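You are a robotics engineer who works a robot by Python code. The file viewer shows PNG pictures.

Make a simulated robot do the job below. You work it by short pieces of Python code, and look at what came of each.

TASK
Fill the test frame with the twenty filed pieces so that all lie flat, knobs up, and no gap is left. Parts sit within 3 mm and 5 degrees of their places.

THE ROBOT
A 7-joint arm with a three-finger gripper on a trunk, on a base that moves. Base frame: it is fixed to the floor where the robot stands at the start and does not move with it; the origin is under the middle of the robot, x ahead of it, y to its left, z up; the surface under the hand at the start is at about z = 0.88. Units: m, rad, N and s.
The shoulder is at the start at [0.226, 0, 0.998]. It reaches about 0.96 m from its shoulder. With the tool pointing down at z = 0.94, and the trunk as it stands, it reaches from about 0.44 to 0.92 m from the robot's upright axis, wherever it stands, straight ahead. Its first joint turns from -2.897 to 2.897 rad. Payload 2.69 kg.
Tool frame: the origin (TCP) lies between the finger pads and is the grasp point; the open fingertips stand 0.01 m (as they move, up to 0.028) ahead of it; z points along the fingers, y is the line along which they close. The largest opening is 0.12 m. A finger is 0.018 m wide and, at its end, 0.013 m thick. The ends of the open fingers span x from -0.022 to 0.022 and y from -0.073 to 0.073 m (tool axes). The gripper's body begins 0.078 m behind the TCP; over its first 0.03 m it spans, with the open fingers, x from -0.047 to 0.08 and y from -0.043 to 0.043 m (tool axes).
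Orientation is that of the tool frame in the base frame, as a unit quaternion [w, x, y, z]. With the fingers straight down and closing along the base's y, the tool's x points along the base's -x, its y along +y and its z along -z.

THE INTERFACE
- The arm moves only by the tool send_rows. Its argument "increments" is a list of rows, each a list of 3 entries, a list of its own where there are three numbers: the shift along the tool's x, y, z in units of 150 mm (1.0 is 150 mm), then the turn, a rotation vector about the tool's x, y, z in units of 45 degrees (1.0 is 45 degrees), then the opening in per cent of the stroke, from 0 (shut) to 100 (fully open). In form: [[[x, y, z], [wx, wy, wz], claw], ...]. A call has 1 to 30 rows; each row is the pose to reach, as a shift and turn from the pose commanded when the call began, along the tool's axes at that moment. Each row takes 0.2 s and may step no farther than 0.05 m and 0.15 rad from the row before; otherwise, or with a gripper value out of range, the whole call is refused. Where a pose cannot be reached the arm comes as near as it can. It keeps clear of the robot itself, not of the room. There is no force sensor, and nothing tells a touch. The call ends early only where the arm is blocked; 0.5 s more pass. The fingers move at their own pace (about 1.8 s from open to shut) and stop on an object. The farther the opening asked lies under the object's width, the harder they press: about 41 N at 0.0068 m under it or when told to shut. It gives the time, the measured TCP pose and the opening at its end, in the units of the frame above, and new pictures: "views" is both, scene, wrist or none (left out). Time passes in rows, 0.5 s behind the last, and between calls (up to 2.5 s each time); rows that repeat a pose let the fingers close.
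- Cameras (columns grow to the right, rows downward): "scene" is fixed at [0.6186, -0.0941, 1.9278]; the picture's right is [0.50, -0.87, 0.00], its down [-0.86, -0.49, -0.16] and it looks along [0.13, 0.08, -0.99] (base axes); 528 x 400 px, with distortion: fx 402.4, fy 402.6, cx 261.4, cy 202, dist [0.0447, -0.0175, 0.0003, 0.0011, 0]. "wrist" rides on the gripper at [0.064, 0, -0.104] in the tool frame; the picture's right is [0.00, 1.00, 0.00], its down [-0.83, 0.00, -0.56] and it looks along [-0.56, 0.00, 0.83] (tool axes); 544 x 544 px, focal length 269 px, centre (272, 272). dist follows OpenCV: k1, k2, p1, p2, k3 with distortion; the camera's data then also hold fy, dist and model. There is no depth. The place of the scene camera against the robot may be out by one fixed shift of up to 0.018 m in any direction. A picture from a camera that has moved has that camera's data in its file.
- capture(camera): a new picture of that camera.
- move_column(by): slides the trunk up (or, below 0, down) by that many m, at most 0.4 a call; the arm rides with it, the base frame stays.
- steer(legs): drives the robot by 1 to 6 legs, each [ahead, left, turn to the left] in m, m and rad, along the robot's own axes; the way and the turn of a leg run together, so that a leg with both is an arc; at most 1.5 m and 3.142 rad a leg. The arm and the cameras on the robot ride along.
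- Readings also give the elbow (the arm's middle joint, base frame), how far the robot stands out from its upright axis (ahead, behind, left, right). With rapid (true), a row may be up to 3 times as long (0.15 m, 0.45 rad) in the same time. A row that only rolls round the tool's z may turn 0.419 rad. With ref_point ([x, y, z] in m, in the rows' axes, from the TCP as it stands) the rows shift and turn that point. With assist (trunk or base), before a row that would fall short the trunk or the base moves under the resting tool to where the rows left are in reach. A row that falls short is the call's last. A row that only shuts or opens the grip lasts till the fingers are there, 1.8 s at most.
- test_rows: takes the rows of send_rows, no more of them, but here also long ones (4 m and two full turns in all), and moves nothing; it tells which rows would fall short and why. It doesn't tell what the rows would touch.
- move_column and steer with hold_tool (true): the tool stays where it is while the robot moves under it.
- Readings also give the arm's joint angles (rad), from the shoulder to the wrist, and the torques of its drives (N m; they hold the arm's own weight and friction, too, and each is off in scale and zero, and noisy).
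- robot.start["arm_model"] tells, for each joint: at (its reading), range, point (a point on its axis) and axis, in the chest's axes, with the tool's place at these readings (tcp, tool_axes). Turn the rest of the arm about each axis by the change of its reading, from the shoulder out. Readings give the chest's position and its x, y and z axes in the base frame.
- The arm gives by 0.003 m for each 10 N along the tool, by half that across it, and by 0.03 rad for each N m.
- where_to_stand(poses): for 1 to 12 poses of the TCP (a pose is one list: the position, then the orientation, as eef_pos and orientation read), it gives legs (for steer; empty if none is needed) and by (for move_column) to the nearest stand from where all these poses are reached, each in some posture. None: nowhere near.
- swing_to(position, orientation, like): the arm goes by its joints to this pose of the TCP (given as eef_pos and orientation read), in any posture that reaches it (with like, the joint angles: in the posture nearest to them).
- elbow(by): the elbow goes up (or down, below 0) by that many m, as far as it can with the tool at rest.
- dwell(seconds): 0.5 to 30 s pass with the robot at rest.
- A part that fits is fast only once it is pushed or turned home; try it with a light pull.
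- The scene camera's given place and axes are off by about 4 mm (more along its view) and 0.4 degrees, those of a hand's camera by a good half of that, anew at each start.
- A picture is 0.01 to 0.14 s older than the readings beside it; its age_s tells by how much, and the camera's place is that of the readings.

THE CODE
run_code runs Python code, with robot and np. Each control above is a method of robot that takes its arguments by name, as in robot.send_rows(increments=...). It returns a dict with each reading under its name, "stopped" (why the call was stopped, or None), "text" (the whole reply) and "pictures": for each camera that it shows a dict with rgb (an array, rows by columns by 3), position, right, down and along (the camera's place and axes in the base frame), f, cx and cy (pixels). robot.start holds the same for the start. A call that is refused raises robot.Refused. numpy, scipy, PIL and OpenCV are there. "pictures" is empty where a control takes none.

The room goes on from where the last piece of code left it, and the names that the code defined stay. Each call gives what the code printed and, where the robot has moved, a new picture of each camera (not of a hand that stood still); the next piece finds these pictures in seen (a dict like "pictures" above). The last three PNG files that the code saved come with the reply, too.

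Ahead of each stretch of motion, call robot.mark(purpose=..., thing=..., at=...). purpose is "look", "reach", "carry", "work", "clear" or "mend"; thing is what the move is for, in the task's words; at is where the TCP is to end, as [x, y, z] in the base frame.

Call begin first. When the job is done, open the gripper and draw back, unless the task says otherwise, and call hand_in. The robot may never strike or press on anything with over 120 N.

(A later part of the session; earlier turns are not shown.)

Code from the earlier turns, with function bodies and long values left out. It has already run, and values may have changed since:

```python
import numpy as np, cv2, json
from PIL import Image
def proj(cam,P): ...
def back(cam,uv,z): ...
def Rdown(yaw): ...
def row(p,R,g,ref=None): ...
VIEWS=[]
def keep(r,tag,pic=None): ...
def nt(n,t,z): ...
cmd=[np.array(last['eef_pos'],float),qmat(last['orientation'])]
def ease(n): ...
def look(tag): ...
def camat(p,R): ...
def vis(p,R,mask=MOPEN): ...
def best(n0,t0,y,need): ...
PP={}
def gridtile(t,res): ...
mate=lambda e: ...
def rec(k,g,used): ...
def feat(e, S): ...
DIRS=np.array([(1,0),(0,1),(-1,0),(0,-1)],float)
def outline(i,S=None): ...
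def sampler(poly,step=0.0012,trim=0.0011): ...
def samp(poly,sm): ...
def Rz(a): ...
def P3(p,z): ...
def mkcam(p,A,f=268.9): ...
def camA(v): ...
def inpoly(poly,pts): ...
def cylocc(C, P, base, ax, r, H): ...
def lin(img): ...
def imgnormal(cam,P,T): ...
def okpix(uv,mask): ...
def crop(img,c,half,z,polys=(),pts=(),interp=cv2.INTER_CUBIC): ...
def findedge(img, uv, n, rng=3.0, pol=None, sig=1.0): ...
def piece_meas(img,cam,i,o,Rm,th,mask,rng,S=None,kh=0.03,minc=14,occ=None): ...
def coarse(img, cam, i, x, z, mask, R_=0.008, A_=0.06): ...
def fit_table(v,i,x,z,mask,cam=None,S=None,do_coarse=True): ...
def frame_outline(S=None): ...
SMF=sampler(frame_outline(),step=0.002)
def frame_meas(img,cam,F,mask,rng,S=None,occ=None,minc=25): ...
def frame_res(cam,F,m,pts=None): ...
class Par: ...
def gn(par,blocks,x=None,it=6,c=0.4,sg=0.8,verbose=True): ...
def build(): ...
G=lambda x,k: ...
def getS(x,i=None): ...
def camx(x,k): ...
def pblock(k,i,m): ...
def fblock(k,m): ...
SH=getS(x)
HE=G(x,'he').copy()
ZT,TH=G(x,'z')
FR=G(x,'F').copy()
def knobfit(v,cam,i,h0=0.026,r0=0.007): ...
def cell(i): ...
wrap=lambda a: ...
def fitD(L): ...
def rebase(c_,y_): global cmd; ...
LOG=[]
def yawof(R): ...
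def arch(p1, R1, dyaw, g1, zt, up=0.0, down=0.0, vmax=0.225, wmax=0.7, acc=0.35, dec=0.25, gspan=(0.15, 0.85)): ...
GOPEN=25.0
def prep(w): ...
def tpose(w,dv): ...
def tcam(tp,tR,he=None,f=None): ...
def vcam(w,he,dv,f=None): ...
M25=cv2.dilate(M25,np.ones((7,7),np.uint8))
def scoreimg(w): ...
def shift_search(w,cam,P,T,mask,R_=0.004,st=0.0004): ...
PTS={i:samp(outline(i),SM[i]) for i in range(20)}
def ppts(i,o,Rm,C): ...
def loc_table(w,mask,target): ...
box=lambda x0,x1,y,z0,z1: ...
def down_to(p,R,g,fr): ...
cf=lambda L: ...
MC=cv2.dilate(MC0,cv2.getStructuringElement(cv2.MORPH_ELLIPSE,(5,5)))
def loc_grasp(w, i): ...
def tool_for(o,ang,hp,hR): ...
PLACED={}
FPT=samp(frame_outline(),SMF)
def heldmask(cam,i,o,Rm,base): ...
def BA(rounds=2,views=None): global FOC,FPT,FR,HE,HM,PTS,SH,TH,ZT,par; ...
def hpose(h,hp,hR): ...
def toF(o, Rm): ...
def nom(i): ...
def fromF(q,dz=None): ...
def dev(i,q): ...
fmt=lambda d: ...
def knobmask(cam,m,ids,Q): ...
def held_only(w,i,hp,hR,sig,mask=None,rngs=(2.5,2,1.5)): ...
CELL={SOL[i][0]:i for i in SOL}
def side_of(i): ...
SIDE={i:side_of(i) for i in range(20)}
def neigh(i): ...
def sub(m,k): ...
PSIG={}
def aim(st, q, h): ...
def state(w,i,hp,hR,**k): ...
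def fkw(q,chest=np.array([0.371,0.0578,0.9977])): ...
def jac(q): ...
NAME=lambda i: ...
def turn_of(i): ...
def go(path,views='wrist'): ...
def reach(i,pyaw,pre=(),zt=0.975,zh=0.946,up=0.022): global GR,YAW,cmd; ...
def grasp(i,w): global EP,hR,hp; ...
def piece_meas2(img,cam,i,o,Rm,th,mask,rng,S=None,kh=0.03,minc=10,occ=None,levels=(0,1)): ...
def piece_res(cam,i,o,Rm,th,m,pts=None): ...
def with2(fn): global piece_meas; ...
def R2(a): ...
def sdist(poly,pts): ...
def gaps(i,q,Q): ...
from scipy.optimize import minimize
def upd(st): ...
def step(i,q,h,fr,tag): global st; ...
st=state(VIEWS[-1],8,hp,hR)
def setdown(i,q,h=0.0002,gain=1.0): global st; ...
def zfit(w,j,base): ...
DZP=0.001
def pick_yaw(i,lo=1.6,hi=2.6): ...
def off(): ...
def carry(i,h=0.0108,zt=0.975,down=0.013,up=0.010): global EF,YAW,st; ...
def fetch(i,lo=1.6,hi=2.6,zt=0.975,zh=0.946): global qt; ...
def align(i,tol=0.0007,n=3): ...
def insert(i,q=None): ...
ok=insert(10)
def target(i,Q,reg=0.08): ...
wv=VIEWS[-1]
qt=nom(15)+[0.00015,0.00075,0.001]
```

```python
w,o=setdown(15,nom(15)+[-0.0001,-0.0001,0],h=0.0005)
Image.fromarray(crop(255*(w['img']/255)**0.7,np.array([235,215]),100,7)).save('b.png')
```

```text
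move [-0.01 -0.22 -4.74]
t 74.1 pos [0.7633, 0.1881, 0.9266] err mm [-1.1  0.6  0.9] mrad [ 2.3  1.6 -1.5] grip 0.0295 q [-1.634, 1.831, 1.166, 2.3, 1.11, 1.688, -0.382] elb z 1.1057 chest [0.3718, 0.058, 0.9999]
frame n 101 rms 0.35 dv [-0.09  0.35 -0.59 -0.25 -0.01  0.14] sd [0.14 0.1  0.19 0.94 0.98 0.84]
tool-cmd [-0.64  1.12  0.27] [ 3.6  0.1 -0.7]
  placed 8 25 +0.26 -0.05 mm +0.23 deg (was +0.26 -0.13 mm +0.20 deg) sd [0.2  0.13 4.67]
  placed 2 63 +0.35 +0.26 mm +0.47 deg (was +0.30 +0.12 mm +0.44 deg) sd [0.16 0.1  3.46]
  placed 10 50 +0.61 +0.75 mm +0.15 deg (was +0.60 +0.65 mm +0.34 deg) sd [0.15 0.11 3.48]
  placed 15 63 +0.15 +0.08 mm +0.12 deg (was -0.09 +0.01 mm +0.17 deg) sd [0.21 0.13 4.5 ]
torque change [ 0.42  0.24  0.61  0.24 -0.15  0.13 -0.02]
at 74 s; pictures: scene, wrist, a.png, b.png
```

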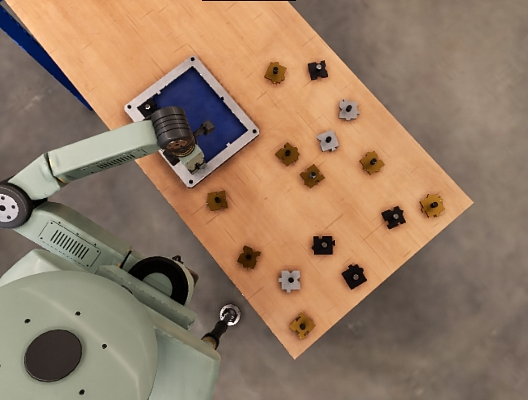

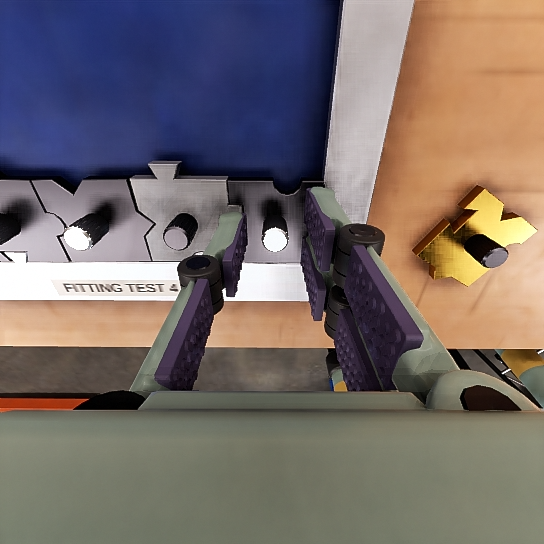

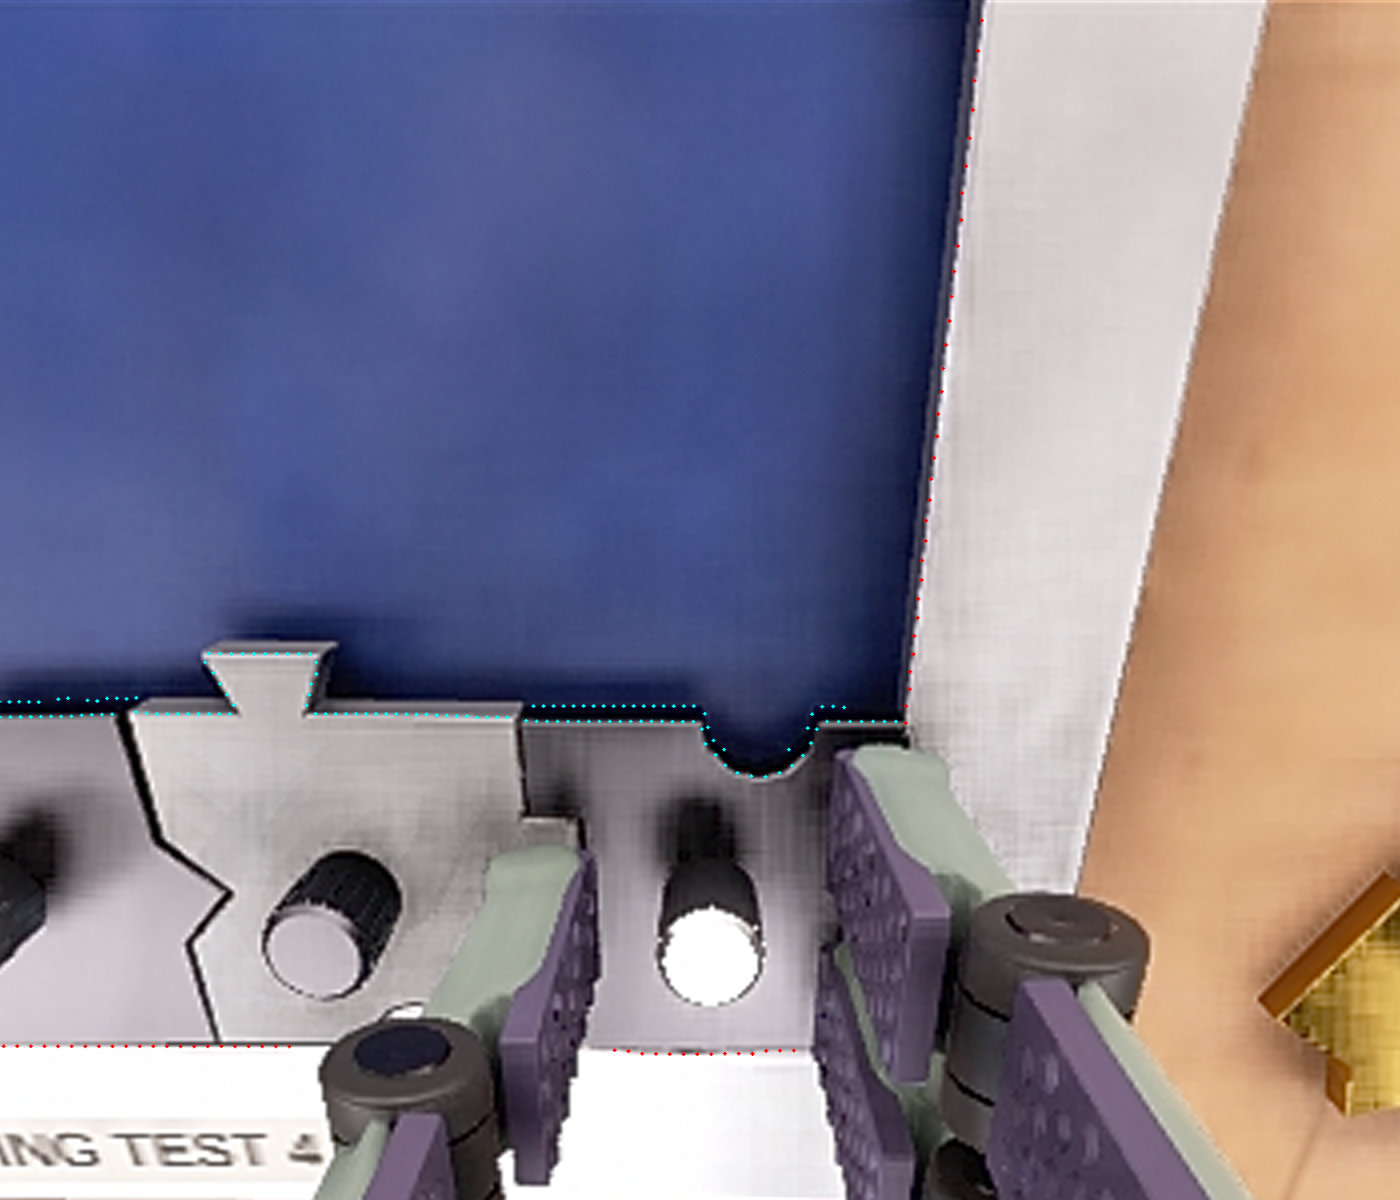

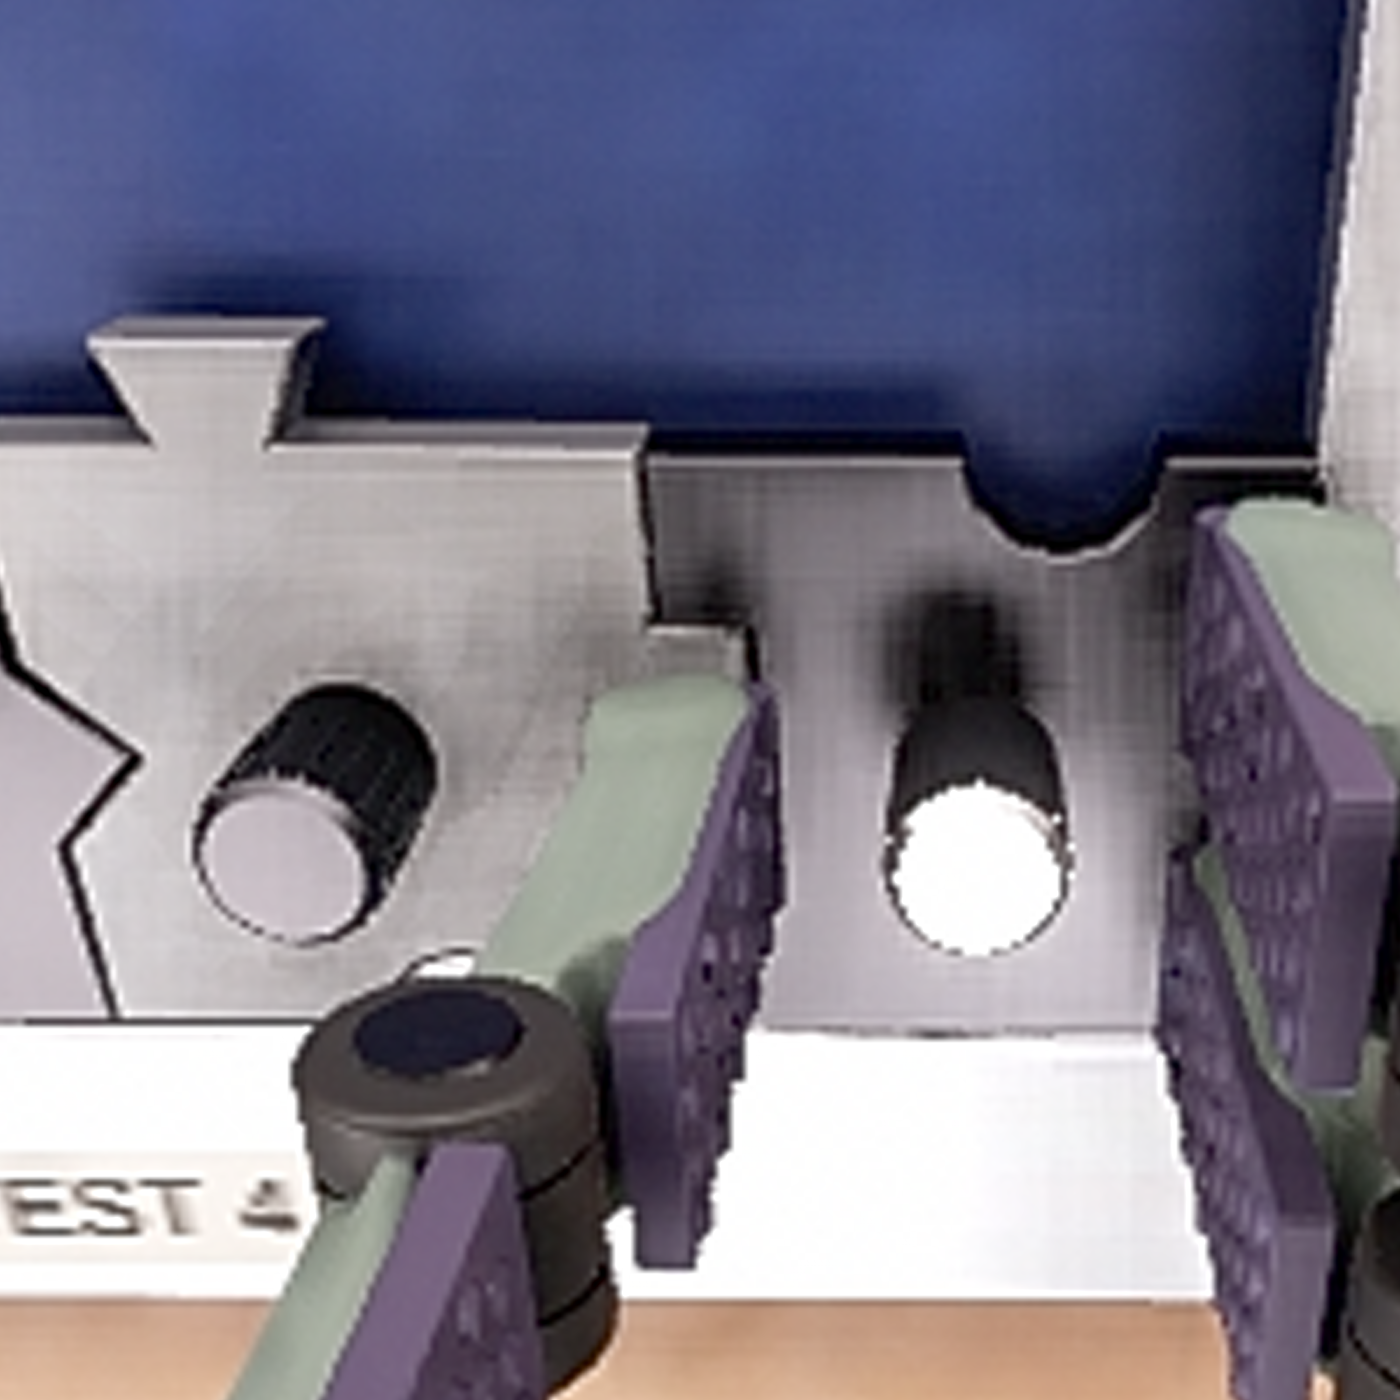

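```python
OUT=np.array([0.146,0.122])
def outer_pts(OUT):
    P=[];T=[]
    for k in range(4):
        n=DIRS[k]; t=DIRS[(k+1)%4]; hn=OUT[k%2]; L=(0.108,0.132)[k%2]
        u=np.arange(-L,L+1e-9,0.003); P.append(hn*n+u[:,None]*t); T.append(np.tile(t,(len(u),1)))
    return np.vstack(P),np.vstack(T)
def outer_meas(img,cam,F,OUT,mask,rng):
    p,t=outer_pts(OUT); Rm=Rz(F[2]); P=np.array([F[0],F[1],F[3]])+P3(p,0)@Rm.T; T=P3(t,0)@Rm.T; Nn=P3(np.stack([t[:,1],-t[:,0]],1),0)@Rm.T
    with np.errstate(all='ignore'):
        uv,n=imgnormal(cam,P,T); n*=np.sign(((proj(cam,P+Nn*1e-4)-uv)*n).sum(1))[:,None]
    ok=(((P-cam['position'])@cam['along'])>0.02)&okpix(uv,mask)&okpix(uv+2*n,mask)&(((cam['position']-P)*Nn).sum(1)<-0.01)
    ids=np.where(ok)[0]
    if len(ids)<5: return None
    off_,g=findedge(img,uv[ids],n[ids],rng,-np.ones(len(ids)),sig=2); k=g>20; ids=ids[k]
    return dict(ids=ids,e=uv[ids]+n[ids]*off_[k][:,None],n=n[ids])
def outer_res(cam,F,OUT,m):
    P=np.array([F[0],F[1],F[3]])+P3(outer_pts(OUT)[0][m['ids']],0)@Rz(F[2]).T
    return ((proj(cam,P)-m['e'])*m['n']).sum(1)
def fcell():
    p=FPT[0]; return [(int(np.clip(np.floor(a/0.048+2.5),0,4)),int(np.clip(np.floor(b/0.048+2),0,3))) for a,b in p]
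FCELL=np.array([CELL[c] for c in fcell()])
def free_meas(w,cam,j,q,dz,mask,rng,placed):
    m=piece_meas2(w['img'],cam,j,*fromF(q,dz),TH,mask,rng,kh=0.001,minc=8)
    if not m: return None
    free=np.array([n_!='F' and n_ not in placed for n_ in neigh(j)]); m=sub(m,free[SIDE[j][m['ids']]])
    return m if len(m['ids'])>5 else None
ORDER=[13,8,2,10,15]
def placed_at(k):
    return [j for j in ORDER if any(w['tag']=='rel%d'%j for w in VIEWS[:k+1])]
fv=[k for k,w in enumerate(VIEWS) if w.get('fr')]
par=Par(); par.add('F',FR,[1,1,1,1],1e-3); par.add('O',OUT,1,1e-3); par.add('dz',DZP,0.002,1e-3); par.add('p',48.03,0.02,1.); par.add('fc',0.1,1,1.)
for k in fv: par.add(k,np.zeros(6),[.0006]*3+[.001]*3,1e-3)
for j in PLACED: par.add(('P',j),PLACED[j],[.002,.002,.05],[1e-3,1e-3,1e-2])
x=np.array(par.x0)
for k in fv: x[par.ix[k]]=VIEWS[k]['dv']
def Sx(x): S=dict(SH); S['p']=G(x,'p')[0]; S['fc']=G(x,'fc')[0]; return S
for rng in (4,2,1.5):
    bl=[];nm=[]
    for k in fv:
        w=VIEWS[k]; cam=vcam(w,HE,G(x,k)); pl=placed_at(k); cx=lambda x,w=w,k=k:vcam(w,HE,G(x,k))
        m=frame_meas(w['img'],cam,G(x,'F'),w['mask'],min(rng,2),Sx(x))
        if m:
            m=sub(m,~np.isin(FCELL[m['ids']],pl)); bl.append((['F','p','fc',k],lambda x,m=m,cx=cx:frame_res(cx(x),G(x,'F'),m,samp(frame_outline(Sx(x)),SMF)[0]))); nm.append((k,'in'))
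        m=outer_meas(w['img'],cam,G(x,'F'),G(x,'O'),w['mask'],rng)
        if m: bl.append((['F','O',k],lambda x,m=m,cx=cx:outer_res(cx(x),G(x,'F'),G(x,'O'),m))); nm.append((k,'out'))
        FRs=FR; FR=G(x,'F').copy()
        for j in pl:
            m=free_meas(w,cam,j,G(x,('P',j)),G(x,'dz')[0],w['mask'],min(rng,2),pl)
            def fn(x,m=m,j=j,cx=cx):
                F=G(x,'F'); q=G(x,('P',j))
                return piece_res(cx(x),j,np.array([F[0],F[1],F[3]+G(x,'dz')[0]])+Rz(F[2])@np.array([q[0],q[1],0]),Rz(F[2]+q[2]),TH,m,PTS[j][0])
            if m: bl.append((['F','dz',k,('P',j)],fn)); nm.append((k,j))
        FR=FRs
    x,sd=gn(par,bl,x,it=3)
for k in ('F','O','dz'): print(k,np.round(G(x,k)*1e3,2),np.round(G(sd,k)*1e3,2))
print(G(x,'p'),G(x,'fc'),np.round((G(x,'F')-FR)*1e3,2))
for j in PLACED: print(j,fmt(dev(j,G(x,('P',j)))))
for k in fv: print(k,VIEWS[k]['tag'],np.round(G(x,k)*1e3,2),[(n_[1],len(b[1](x)),round(float(np.median(b[1](x))),2),round(float(np.std(b[1](x))),2)) for n_,b in zip(nm,bl) if n_[0]==k and n_[1] in('in','out')])
```

```text
rms 0.19042105234015996 step 0.19723780125295623
rms 0.18465026276109558 step 0.02445365775789519
rms 0.18640912713939958 step 0.004025774303238068
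F [  865.96   252.36 -1930.04   893.87] [0.13 0.13 0.31 0.18]
O [145.92 119.99] [0.12 0.12]
dz [0.32] [0.14]
[48.02901956] [0.05168039] [ 0.4  -0.52 -0.66  0.33]
13 -0.34 -0.63 mm +0.14 deg
8 -0.11 -0.58 mm +0.37 deg
2 -0.02 -0.21 mm +0.61 deg
10 +0.52 +0.42 mm +0.30 deg
15 +0.36 -0.26 mm +0.17 deg
0 start [ 0.16 -0.08  0.07 -0.04 -0.06 -0.1 ] [('in', 94, -0.0, 0.1)]
1 after steer [ 0.29 -0.21  0.7   0.32 -0.51 -0.44] [('in', 281, -0.01, 0.17), ('out', 85, -0.03, 0.29)]
2 survey frame [-0.04 -0.76  0.41 -0.17  0.11 -0.61] [('in', 429, -0.0, 0.19), ('out', 178, 0.03, 0.18)]
10 above13 [ 0.59 -0.35 -0.26  0.07  0.07 -0.19] [('in', 111, 0.03, 0.25), ('out', 45, 0.07, 0.39)]
11 near13 [ 0.96  0.23 -0.29  0.2   0.14 -0.08] [('in', 109, 0.05, 0.27), ('out', 48, 0.05, 0.48)]
12 in13 [ 1.16  0.18 -0.63  0.08  0.09  0.24] [('in', 101, 0.01, 0.28), ('out', 45, -0.04, 0.41)]
13 home13 [ 0.51 -0.2  -0.64  0.07  0.15  0.12] [('in', 101, 0.02, 0.27), ('out', 45, -0.02, 0.44)]
14 rel13 [ 0.52 -0.2   0.02  0.25  0.16 -0.42] [('in', 95, 0.07, 0.26), ('out', 47, 0.09, 0.31)]
17 above8 [-0.45  0.11  0.49 -0.26  0.34 -0.41] [('in', 110, -0.01, 0.28), ('out', 53, -0.03, 0.31)]
18 near8 [-0.46 -0.13  0.93 -0.49  0.47 -0.67] [('in', 108, -0.04, 0.28), ('out', 51, -0.07, 0.14)]
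19 in8 [-0.05 -0.65  0.7  -0.18  0.07  0.67] [('in', 104, -0.02, 0.24), ('out', 51, -0.05, 0.23)]
20 rel8 [-0.5   0.49 -0.31  0.12 -0.12  0.49] [('in', 98, -0.06, 0.26), ('out', 39, -0.13, 0.22)]
23 above2 [-0.19 -0.13 -0.55 -0.46 -0.18  0.77] [('in', 115, -0.06, 0.25), ('out', 47, -0.2, 0.36)]
24 near2 [-0.19  0.42 -0.4  -0.75  0.24 -0.26] [('in', 113, -0.08, 0.31), ('out', 41, -0.2, 0.06)]
25 near2 [-0.82  0.48 -0.06 -0.73  0.25 -0.41] [('in', 112, -0.1, 0.26), ('out', 41, -0.23, 0.19)]
26 in2 [-0.46 -0.11 -0.25 -1.07  0.42 -0.34] [('in', 110, -0.09, 0.3), ('out', 40, -0.25, 0.11)]
27 rel2 [-0.18  0.17 -0.12 -0.38 -0.13 -1.01] [('in', 104, -0.07, 0.28), ('out', 33, -0.24, 0.06)]
30 above10 [ 0.22  0.03 -0.1  -1.15  0.14 -0.41] [('in', 92, -0.03, 0.33), ('out', 62, -0.2, 0.52)]
31 near10 [-0.19  1.31  0.11 -0.74  0.09  0.69] [('in', 93, -0.04, 0.32), ('out', 65, -0.17, 0.55)]
32 in10 [ 0.51  0.01  0.32 -0.95  0.08  0.89] [('in', 89, -0.01, 0.3), ('out', 62, -0.19, 0.56)]
33 rel10 [ 0.03 -0.24 -0.02 -1.47  0.42  1.3 ] [('in', 85, -0.08, 0.33), ('out', 65, -0.16, 0.64)]
36 above15 [-0.42 -0.27 -0.57 -0.56  0.14  0.29] [('in', 32, 0.37, 0.2), ('out', 47, 0.2, 0.46)]
37 near15 [-0.79 -0.21  0.61 -0.51  0.15  0.1 ] [('in', 32, 0.25, 0.19), ('out', 46, 0.45, 0.47)]
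38 in15 [-0.32  0.31 -0.05 -0.56  0.06  0.06] [('in', 31, 0.4, 0.18), ('out', 47, 0.23, 0.47)]
39 rel15 [ 0.11 -0.21 -0.09 -0.36  0.09  0.68] [('in', 31, 0.33, 0.18), ('out', 40, 0.52, 0.38)]
at 74 s; pictures: none, as the robot has not moved
```

```python
def outer_pts(OUT):
    P=[];T=[]
    for k in range(4):
        n=DIRS[k]; t=DIRS[(k+1)%4]; hn=OUT[k]; L=(0.108,0.132)[k%2]
        u=np.arange(-L,L+1e-9,0.003); P.append(hn*n+u[:,None]*t); T.append(np.tile(t,(len(u),1)))
    return np.vstack(P),np.vstack(T)
OUT=np.array([0.1459,0.120,0.1459,0.120]); xo,paro=x,par
par=Par(); par.add('F',FR,[1,1,1,1],1e-3); par.add('O',OUT,1,1e-3); par.add('dz',DZP,0.002,1e-3); par.add('p',48.03,0.02,1.); par.add('fc',0.1,1,1.)
for k in fv: par.add(k,np.zeros(6),[.0006]*3+[.001]*3,1e-3)
for j in PLACED: par.add(('P',j),PLACED[j],[.002,.002,.05],[1e-3,1e-3,1e-2])
x=np.array(par.x0)
for k in par.ix:
    if k!='O': x[par.ix[k]]=xo[paro.ix[k]]
for rng in (6,4,2,1.5):
    bl=[];nm=[]
    for k in fv:
        w=VIEWS[k]; cam=vcam(w,HE,G(x,k)); pl=placed_at(k); cx=lambda x,w=w,k=k:vcam(w,HE,G(x,k))
        m=frame_meas(w['img'],cam,G(x,'F'),w['mask'],min(rng,2),Sx(x))
        if m:
            m=sub(m,~np.isin(FCELL[m['ids']],pl)); bl.append((['F','p','fc',k],lambda x,m=m,cx=cx:frame_res(cx(x),G(x,'F'),m,samp(frame_outline(Sx(x)),SMF)[0]))); nm.append((k,'in'))
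        m=outer_meas(w['img'],cam,G(x,'F'),G(x,'O'),w['mask'],rng)
        if m: bl.append((['F','O',k],lambda x,m=m,cx=cx:outer_res(cx(x),G(x,'F'),G(x,'O'),m))); nm.append((k,'out'))
        FRs=FR; FR=G(x,'F').copy()
        for j in pl:
            m=free_meas(w,cam,j,G(x,('P',j)),G(x,'dz')[0],w['mask'],min(rng,2),pl)
            def fn(x,m=m,j=j,cx=cx):
                F=G(x,'F'); q=G(x,('P',j))
                return piece_res(cx(x),j,np.array([F[0],F[1],F[3]+G(x,'dz')[0]])+Rz(F[2])@np.array([q[0],q[1],0]),Rz(F[2]+q[2]),TH,m,PTS[j][0])
            if m: bl.append((['F','dz',k,('P',j)],fn)); nm.append((k,j))
        FR=FRs
    x,sd=gn(par,bl,x,it=3,c=0.4 if rng<4 else 1.5)
for k in ('F','O','dz'): print(k,np.round(G(x,k)*1e3,2),np.round(G(sd,k)*1e3,2))
print(G(x,'p'),G(x,'fc'),np.round((G(x,'F')-FR)*1e3,2))
for j in PLACED: print(j,fmt(dev(j,G(x,('P',j)))))
for k in fv[:4]+fv[8::3]: print(k,VIEWS[k]['tag'],np.round(G(x,k)*1e3,2),[(n_[1],len(b[1](x)),round(float(np.median(b[1](x))),2),round(float(np.std(b[1](x))),2)) for n_,b in zip(nm,bl) if n_[0]==k and n_[1] in('in','out')])
```

```text
rms 0.18496804104313141 step 0.2976125322398935
rms 0.18883859409257459 step 0.07111322492230195
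rms 0.17773266670547372 step 0.08181625602833727
rms 0.17503186905270626 step 0.020458942285846875
F [  866.     252.39 -1929.78   893.77] [0.13 0.13 0.31 0.18]
O [145.63 120.14 146.18 117.83] [0.12 0.16 0.13 0.13]
dz [0.38] [0.14]
[48.02878794] [0.10995394] [ 0.44 -0.49 -0.39  0.23]
13 -0.38 -0.62 mm +0.13 deg
8 -0.14 -0.59 mm +0.34 deg
2 -0.00 -0.25 mm +0.60 deg
10 +0.52 +0.36 mm +0.29 deg
15 +0.32 -0.33 mm +0.16 deg
0 start [ 0.12 -0.12  0.01 -0.06 -0.02 -0.1 ] [('in', 94, -0.0, 0.1)]
1 after steer [ 0.28 -0.27  0.76  0.32 -0.56 -0.29] [('in', 281, -0.01, 0.17), ('out', 88, -0.0, 0.13)]
2 survey frame [-0.09 -0.74  0.39  0.27 -0.36 -0.48] [('in', 429, -0.02, 0.2), ('out', 178, -0.01, 0.24)]
10 above13 [ 0.59 -0.39 -0.09  0.19 -0.16 -0.06] [('in', 111, 0.06, 0.25), ('out', 48, 0.17, 0.35)]
17 above8 [-0.42  0.13  0.52  0.1   0.15 -0.45] [('in', 110, 0.01, 0.23), ('out', 56, 0.05, 0.43)]
20 rel8 [-0.48  0.5  -0.3   0.49 -0.3   0.49] [('in', 98, -0.02, 0.16), ('out', 41, -0.01, 0.42)]
25 near2 [-0.8   0.48 -0.05 -0.53  0.23 -0.35] [('in', 112, -0.07, 0.25), ('out', 43, -0.13, 0.43)]
30 above10 [ 0.21  0.01 -0.13 -0.82 -0.01 -0.49] [('in', 92, -0.05, 0.29), ('out', 64, -0.17, 0.47)]
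33 rel10 [ 0.02 -0.25 -0.07 -1.22  0.37  1.24] [('in', 85, -0.08, 0.33), ('out', 66, -0.21, 0.49)]
38 in15 [-0.35  0.41 -0.27 -0.1   0.12 -0.1 ] [('in', 31, 0.09, 0.19), ('out', 48, 0.03, 0.51)]
at 74 s; pictures: none, as the robot has not moved
```

```python
FR=G(x,'F').copy(); OUT=G(x,'O').copy(); DZP=0.0005; SH['p']=G(x,'p')[0]; SH['fc']=G(x,'fc')[0]; FPT=samp(frame_outline(),SMF)
for j in PLACED: PLACED[j]=G(x,('P',j)).copy()+[0,0.00005,0]
for k in fv: VIEWS[k]['dv']=G(x,k).copy()
def loc_frame2(w,i=None,hp=None,hR=None,base=None,hsig=(.001,.001,.0002,.008,.008,.03),show=True,name='a.png'):
    prep(w); base=MC if base is None else base; cam0=tcam(np.zeros(3),np.eye(3)); out={}; mk=base; pts=[]
    if i is not None:
        xh,sd,mh,res=held_only(w,i,hp,hR,list(hsig),rngs=(3,2,1.5)); hp2,hR2=hpose(xh,hp,hR)
        print('  held n',len(res),'rms %.2f'%(np.median(abs(res))*1.48),'change',np.round(xh*1e3,2))
        mk=cv2.dilate(heldmask(cam0,i,hp2,hR2,base),np.ones((3,3),np.uint8)); pts.append((mh['e'],(0,255,0)))
    cam=vcam(w,HE,np.zeros(6)); ids=list(PLACED)
    par=Par(); par.add('v',np.zeros(6),[.0008,.0008,.00045]+[.0008]*3,1e-3)
    for j in ids: par.add(j,PLACED[j],PSIG.get(j,[.0003,.0003,.008]),[1e-3,1e-3,1e-2])
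    x=np.array(par.x0); g=lambda x,k:x[par.ix[k]]; cx=lambda x:vcam(w,HE,g(x,'v'))
    m1=knobmask(cam,mk,ids,PLACED); kf=~np.isin(FCELL,ids); po,to=outer_pts(OUT); Fo=np.array([FR[0],FR[1],FR[3]])
    L=[(Fo+P3(np.vstack([FPT[0],po]),0)@Rz(FR[2]).T,P3(np.vstack([FPT[1],to]),0)@Rz(FR[2]).T)]
    for j in ids:
        o_,Rm=fromF(PLACED[j]); L.append((o_+P3(PTS[j][0],0)@Rm.T,P3(PTS[j][1],0)@Rm.T))
    x[:3]=-shift_search(w,cam,np.vstack([l[0] for l in L]),np.vstack([l[1] for l in L]),m1,0.002,0.00025)
    for rng in (2.5,2,1.5):
        cam=cx(x); m1=knobmask(cam,mk,ids,{j:g(x,j) for j in ids}); ms={}; bl=[]
        mf=frame_meas(w['img'],cam,FR,m1,rng); mf=sub(mf,kf[mf['ids']]) if mf else None
        if mf and len(mf['ids']): bl.append((['v'],lambda x:0.8*frame_res(cx(x),FR,mf,FPT[0])))
        else: mf=None
        mo=outer_meas(w['img'],cam,FR,OUT,m1,rng)
        if mo and len(mo['ids']): bl.append((['v'],lambda x:0.45*outer_res(cx(x),FR,OUT,mo)))
        else: mo=None
        for j in ids:
            m=free_meas(w,cam,j,g(x,j),DZP,m1,rng,ids)
            if m: ms[j]=m; bl.append((['v',j],lambda x,j=j,m=m:piece_res(cx(x),j,*fromF(g(x,j)),TH,m,PTS[j][0])))
        x,sd=gn(par,bl,x,it=3,verbose=False)
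    w['dv']=g(x,'v').copy(); w['mask']=m1; w['fr']=True; w['tab']=[]
    tp,tR=tpose(w,w['dv']); cam=tcam(tp,tR); res=np.concatenate([b[1](x) for b in bl])
    print('  scene n',len(res),'rms %.2f'%(np.median(abs(res))*1.48),'dv',np.round(w['dv']*1e3,1),'sd',np.round(g(sd,'v')[:3]*1e3,2),'tool-cmd',np.round((tp-cmd[0])*1e3,2))
    print('  placed',' | '.join('%d(n%d) %+.2f %+.2f %+.1f'%(j,len(ms[j]['ids']),*(dev(j,g(x,j))*[1e3,1e3,57.3])) for j in ms))
    out.update(tp=tp,tR=tR,Q={j:g(x,j).copy() for j in ids},cam=cam)
    pts+=[(m['e'],(255,0,0)) for m in (mf,mo) if m]+[(m['e'],(0,255,255)) for m in ms.values()]
    if i is not None:
        q,tilt=toF(tp+tR@hp2,tR@hR2); out.update(hp=hp2,hR=hR2,q=q[[0,1,3]],h=q[2])
        print('HELD',i,'off',fmt(dev(i,q[[0,1,3]])),'top over rim %.2f'%(q[2]*1e3),'tilt',np.round(tilt*1e3,1))
    if show: Image.fromarray(crop(255*(w['img']/255)**0.7,np.array([272,200]),200,3,pts=pts)[:1050]).save(name)
    return out
loc_frame=with2(loc_frame2)
o=loc_frame(VIEWS[-1],base=M25)
def setdown(i,q,h=0.0001):
    global st
    p1,R1=aim(st,q,h); print('move',np.round(Rz(-FR[2])@(p1-cmd[0])*1e3,2))
    r=go(down_to(p1,R1,0,[0.6,1.0])+[(p1,R1,GOPEN)]); w=prep(keep(r,'rel%d'%i)); ORDER.append(i)
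    PLACED[i]=nom(i)+(dev(i,q)+dev(i,st['q']))/2; PSIG[i]=[.001,.001,.02]
    o=loc_frame(w,base=M25); upd(o); w['Q']=o['Q']
    for j in PLACED: PSIG[j]=[.0002,.0002,.005]
    print('torque change',np.round(np.array(LOG[-1][5])-LOG[-3][5],2))
    return w,o
for i in (11,1,3,9,16):
    R=Rdown(2.1-turn_of(i))
    print(i,[ (z,robot.test_rows(increments=[row(np.r_[(cmd[0][:2]+PP[i][:2])/2,0.975],Rdown(2.45-turn_of(i)/2),25),row(np.r_[PP[i][:2],z],R,25)])['text'][:110]) for z in (0.918,0.946,0.96)])
```

```text
scene n 277 rms 0.13 dv [ 0.1 -0.1 -0.2  0.   0.1  0.2] sd [0.13 0.1  0.2 ] tool-cmd [-0.44  0.66  0.67]
  placed 8(n25) -0.14 -0.51 +0.3 | 2(n64) -0.00 -0.17 +0.6 | 10(n50) +0.47 +0.37 +0.2 | 15(n63) +0.29 -0.30 +0.2
11 [(0.918, 'every row is in reach'), (0.946, 'every row is in reach'), (0.96, 'every row is in reach')]
1 [(0.918, 'every row is in reach'), (0.946, 'every row is in reach'), (0.96, 'every row is in reach')]
3 [(0.918, 'every row is in reach'), (0.946, 'every row is in reach'), (0.96, 'every row is in reach')]
9 [(0.918, 'every row is in reach'), (0.946, 'every row is in reach'), (0.96, 'every row is in reach')]
16 [(0.918, 'would fall short: row 2 (row 2: joint 4 at its end (1 is at the shoulder); short by 0.083 m and 2.426 rad; the'), (0.946, 'would fall short: row 2 (row 2: joint 4 at its end (1 is at the shoulder); short by 0.039 m and 1.169 rad; the'), (0.96, "would fall short: row 2 (row 2: the arm would meet the robot's body; short by 0.034 m and 1.065 rad; another p")]
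at 74 s; pictures: scene, wrist, a.png
```

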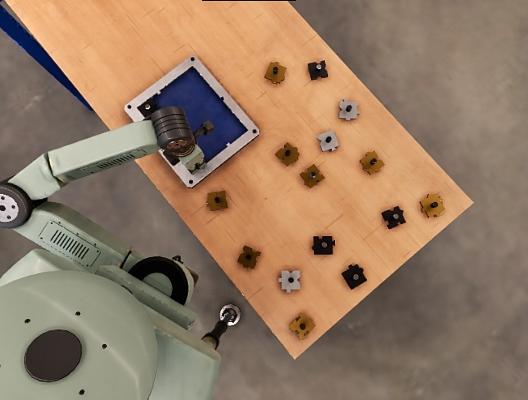

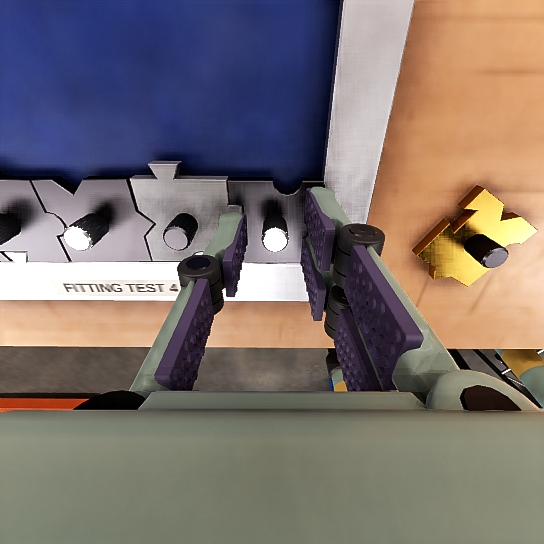

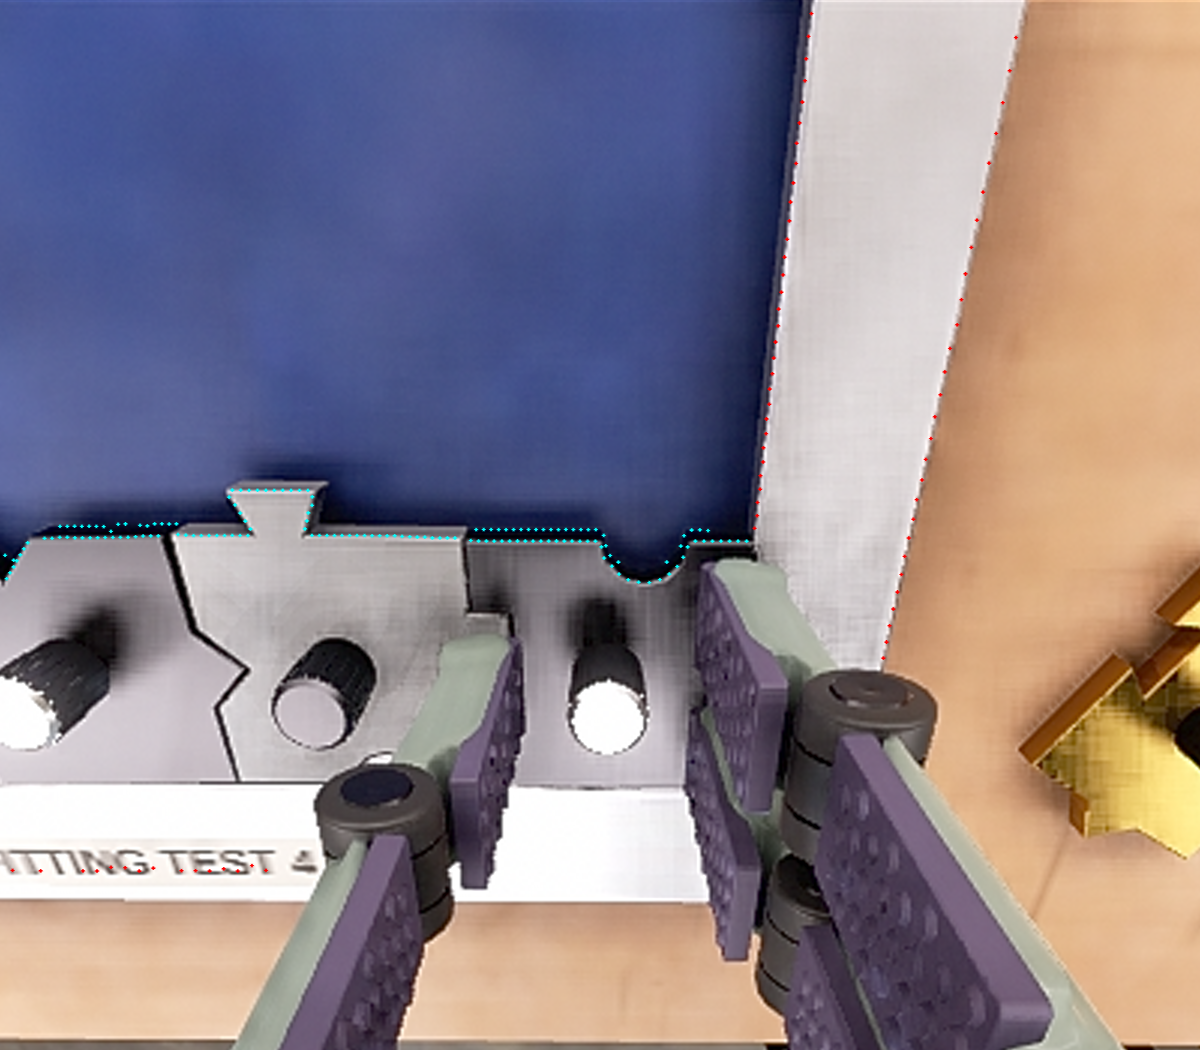

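```python
Pn=back(o['cam'],np.array([272+(150-599.5)/3,200+(901-599.5)/3]),FR[3]); dn=Rz(-FR[2])@(Pn-[FR[0],FR[1],FR[3]]); print(dn)
OUT[3]=-dn[1]
def frameBA(fv,rngs=(3,2,1.5),apply=True):
    global par,FR,OUT,FPT
    par=Par(); par.add('F',FR,[1,1,1,1],1e-3); par.add('O',OUT,1,1e-3); par.add('dz',DZP,0.002,1e-3); par.add('p',48.03,0.02,1.); par.add('fc',0.1,1,1.)
    for k in fv: par.add(k,np.zeros(6),[.0006]*3+[.001]*3,1e-3)
    for j in PLACED: par.add(('P',j),PLACED[j],[.002,.002,.05],[1e-3,1e-3,1e-2])
    x=np.array(par.x0)
    for k in fv: x[par.ix[k]]=VIEWS[k]['dv']
    for rng in rngs:
        bl=[];nm=[]
        for k in fv:
            w=VIEWS[k]; cam=vcam(w,HE,G(x,k)); pl=placed_at(k); cx=lambda x,w=w,k=k:vcam(w,HE,G(x,k))
            m=frame_meas(w['img'],cam,G(x,'F'),w['mask'],min(rng,2),Sx(x))
            if m:
                m=sub(m,~np.isin(FCELL[m['ids']],pl)); bl.append((['F','p','fc',k],lambda x,m=m,cx=cx:frame_res(cx(x),G(x,'F'),m,samp(frame_outline(Sx(x)),SMF)[0]))); nm.append((k,'in'))
            m=outer_meas(w['img'],cam,G(x,'F'),G(x,'O'),w['mask'],rng)
            if m: bl.append((['F','O',k],lambda x,m=m,cx=cx:outer_res(cx(x),G(x,'F'),G(x,'O'),m))); nm.append((k,'out'))
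            FRs=FR; FR=G(x,'F').copy()
            for j in pl:
                m=free_meas(w,cam,j,G(x,('P',j)),G(x,'dz')[0],w['mask'],min(rng,2),pl)
                def fn(x,m=m,j=j,cx=cx):
                    F=G(x,'F'); q=G(x,('P',j))
                    return piece_res(cx(x),j,np.array([F[0],F[1],F[3]+G(x,'dz')[0]])+Rz(F[2])@np.array([q[0],q[1],0]),Rz(F[2]+q[2]),TH,m,PTS[j][0])
                if m: bl.append((['F','dz',k,('P',j)],fn)); nm.append((k,j))
            FR=FRs
        x,sd=gn(par,bl,x,it=3)
    for k in ('F','O','dz'): print(k,np.round(G(x,k)*1e3,2),np.round(G(sd,k)*1e3,2))
    print(G(x,'p'),G(x,'fc'),np.round((G(x,'F')-FR)*1e3,2))
    for j in PLACED: print(j,fmt(dev(j,G(x,('P',j)))))
    for k in fv[:4]+fv[8::3]: print(k,VIEWS[k]['tag'],np.round(G(x,k)*1e3,2),[(n_[1],len(b[1](x)),round(float(np.median(b[1](x))),2),round(float(np.std(b[1](x))),2)) for n_,b in zip(nm,bl) if n_[0]==k and n_[1] in('in','out')])
    if apply:
        FR=G(x,'F').copy(); OUT=G(x,'O').copy(); SH['p']=G(x,'p')[0]; SH['fc']=G(x,'fc')[0]; FPT=samp(frame_outline(),SMF)
        for j in PLACED: PLACED[j]=G(x,('P',j)).copy()
        for k in fv: VIEWS[k]['dv']=G(x,k).copy()
    return G(x,'dz')[0]
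DZP=frameBA(fv)
```

```text
[-0.00330232 -0.12658055  0.        ]
rms 0.1692541951298487 step 0.13442938061143436
rms 0.17178510937982885 step 0.01452612621701379
rms 0.16959255699737183 step 0.002045013403032386
F [  866.02   252.44 -1929.48   893.66] [0.13 0.13 0.29 0.18]
O [145.7  120.23 146.28 126.02] [0.12 0.16 0.12 0.12]
dz [0.32] [0.13]
[48.0262285] [0.18259468] [ 0.02  0.05  0.29 -0.11]
13 -0.44 -0.60 mm +0.11 deg
8 -0.18 -0.57 mm +0.33 deg
2 +0.01 -0.23 mm +0.58 deg
10 +0.55 +0.37 mm +0.26 deg
15 +0.36 -0.36 mm +0.13 deg
0 start [ 0.05 -0.14 -0.06 -0.09  0.03 -0.08] [('in', 94, -0.01, 0.1)]
1 after steer [ 0.28 -0.34  0.9   0.45 -0.1  -0.08] [('in', 281, 0.03, 0.18), ('out', 114, 0.03, 0.29)]
2 survey frame [-0.13 -0.67  0.43  0.27 -0.46 -0.29] [('in', 429, -0.02, 0.2), ('out', 178, -0.01, 0.24)]
10 above13 [ 0.56 -0.44  0.14  0.11 -0.01 -0.  ] [('in', 111, 0.11, 0.25), ('out', 79, 0.12, 0.14)]
17 above8 [-0.39  0.2   0.5   0.01  0.05 -0.54] [('in', 110, -0.0, 0.24), ('out', 92, 0.02, 0.1)]
20 rel8 [-0.44  0.57 -0.33  0.38 -0.38  0.37] [('in', 98, -0.03, 0.17), ('out', 81, -0.02, 0.08)]
25 near2 [-0.78  0.49 -0.08 -0.61  0.03 -0.4 ] [('in', 113, -0.1, 0.25), ('out', 91, -0.09, 0.17)]
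30 above10 [ 0.22 -0.01 -0.18 -0.73 -0.02 -0.52] [('in', 92, -0.07, 0.29), ('out', 90, -0.08, 0.28)]
33 rel10 [ 0.05 -0.27 -0.11 -1.15  0.41  1.26] [('in', 85, -0.12, 0.34), ('out', 93, -0.04, 0.31)]
38 in15 [-0.35  0.4  -0.44 -0.44 -0.1  -0.21] [('in', 31, 0.06, 0.19), ('out', 80, -0.04, 0.22)]
at 74 s; pictures: none, as the robot has not moved
```

```python
EF=np.array([0.0007,0.0007,0.0008])
def align(i,tol=0.0006,n=3):
    global qt
    for k in range(n):
        if off()<tol and st['h']<0.0112: return True
        step(i,qt,0.0088 if k==0 else 0.0085,[0.5,1.0] if st['h']>0.0105 else [1.0],'near'); qt=target(i,st['Q'])
    return off()<tol
def insert(i,q=None):
    w=step(i,qt if q is None else q,0.0042,[0.15,0.4,0.7,1.0],'in')
    return st['h']<0.0056
def finish(i):
    if not align(i): print('NOT ALIGNED'); return False
    if not insert(i): print('NOT ENTERED'); return False
    setdown(i,nom(i)+0.5*dev(i,qt)+[-0.00015,-0.00015,0]); return True
w=fetch(5); finish(5)
```

```text
reach 5 rows 12 yaw 2.79 -> 3.76
t 77.0 pos [0.9107, -0.0151, 0.9453] err mm [ 0.6  0.7 -0.7] mrad [ 8.2  0.5 -2.4] grip 0.0295 q [-0.848, 1.957, 1.356, 1.878, 1.141, 1.653, -1.698] elb z 1.1393 chest [0.3701, 0.0583, 0.998]
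rms 0.1524801973170089 step 0.0012690910984635682
used [(4, 156), (5, 120)] dv [-1.37 -0.74  0.18 -0.11  0.31 -0.06] target shift [0.07 0.12 2.28]
tool-cmd [-0.2  1.3  0. ] to go [  0.3  -1.8 -27.6]
t 78.9 pos [0.9103, -0.0182, 0.9191] err mm [-0.1 -0.5  0.3] mrad [ 8.2  0.5 -4.9] grip 0.0117 q [-0.841, 1.929, 1.401, 1.911, 1.18, 1.609, -1.714] elb z 1.1282 chest [0.3701, 0.0583, 0.998]
rms 0.1678924727765026 step 0.0008439610291185833
used [(4, 112), (7, 21), (5, 90)] dv [-0.48  0.01 -0.38  0.05  0.05 -0.03] moved [ 0.07 -0.92 19.74] in hand [ 0.17  1.32 33.17] tool-cmd [-0.18  0.42  0.  ] [ 7.8  1.2 -3.7]
[-0.26, 14.84, -9.95, -3.23, 0.07, -0.09, 0.11]
carry rows 19
t 83.2 pos [0.8787, 0.3531, 0.9381] err mm [1.2 2.2 1.3] mrad [ 3.8  2.4 -2.8] grip 0.0117 q [-1.496, 1.817, 1.339, 1.686, 1.297, 1.768, 0.826] elb z 1.0958 chest [0.3702, 0.0583, 0.9985]
  held n 89 rms 0.14 change [ 0.02 -0.14 -0.09  3.5  -5.1  -3.98]
  scene n 283 rms 0.14 dv [ 0.1 -0.3  0.  -0.  -0.2  0.1] sd [0.11 0.1  0.13] tool-cmd [2.03 0.9  1.28]
  placed 8(n61) -0.19 -0.64 +0.4 | 2(n75) -0.12 -0.16 +0.8 | 10(n7) +0.55 +0.42 +0.2
HELD 5 off -0.81 +1.09 mm +0.09 deg top over rim 11.37 tilt [ 4.8 11.9]
[-0.41, 18.02, -10.6, -2.38, 0.11, -0.19, 0.15]
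target -0.04 -0.15 mm -0.46 deg {13: 0.19, 'F': 0.25}
move [ 0.77 -1.23 -2.57]
t 83.9 pos [0.877, 0.3517, 0.9347] err mm [0.9 1.1 0.4] mrad [ 1.   1.7 -3.1] grip 0.0117 q [-1.501, 1.813, 1.339, 1.696, 1.299, 1.765, 0.831] elb z 1.0916 chest [0.3702, 0.0584, 0.9985]
  held n 89 rms 0.12 change [ 0.01 -0.   -0.04  1.29 -1.33  0.43]
  scene n 283 rms 0.12 dv [-0.3 -0.1  0.8  0.  -0.1  0.1] sd [0.11 0.1  0.12] tool-cmd [1.73 0.53 0.74]
  placed 8(n62) -0.22 -0.61 +0.5 | 2(n75) -0.25 -0.13 +0.9 | 10(n7) +0.55 +0.43 +0.2
HELD 5 off +0.42 -0.22 mm -0.45 deg top over rim 8.30 tilt [ 6.2 10. ]
gaps {13: np.float64(-0.28), 'F': np.float64(0.37)} torque change [-0.44 -0.23 -0.08  0.59  0.02  0.   -0.1 ]
target -0.04 -0.15 mm -0.46 deg {13: 0.19, 'F': 0.25}
move [-0.47  0.07 -4.1 ]
t 85.0 pos [0.8782, 0.352, 0.9321] err mm [1.9 1.  1.9] mrad [3.8 2.4 2.5] grip 0.0117 q [-1.499, 1.81, 1.344, 1.696, 1.304, 1.761, 0.831] elb z 1.0912 chest [0.3702, 0.0584, 0.9985]
  held n 89 rms 0.14 change [ 0.    0.02 -0.03  1.13 -1.35 -1.43]
  scene n 267 rms 0.18 dv [ 0.3  0.1 -0.4  0.1 -0.1 -0.5] sd [0.11 0.09 0.13] tool-cmd [2.43 0.44 2.  ]
  placed 8(n55) -0.11 -0.62 +0.5 | 2(n73) -0.09 -0.05 +0.9
HELD 5 off -0.20 +0.45 mm -0.25 deg top over rim 5.49 tilt [ 8.6 12.6]
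gaps {13: np.float64(0.27), 'F': np.float64(-0.12)} torque change [ 0.99  0.55 -0.06 -0.55 -0.09  0.11  0.  ]
move [ 0.03 -0.68 -5.39]
t 86.0 pos [0.8775, 0.3511, 0.9267] err mm [ 1.8 -0.1  1.9] mrad [ 5.5  1.4 -3.4] grip 0.0295 q [-1.503, 1.801, 1.351, 1.707, 1.311, 1.754, 0.827] elb z 1.0883 chest [0.3701, 0.0583, 0.9985]
  scene n 310 rms 0.12 dv [ 0.3 -0.4 -0.4  0.1 -0.2  0.3] sd [0.11 0.09 0.12] tool-cmd [ 2.26 -0.16  1.74]
  placed 8(n53) -0.18 -0.68 +0.5 | 2(n72) -0.23 -0.16 +0.8 | 5(n52) +0.25 +0.23 -0.2
torque change [ 0.72 -0.19  0.53 -0.12 -0.1   0.12  0.03]
at 86 s; pictures: scene, wrist, a.png
```

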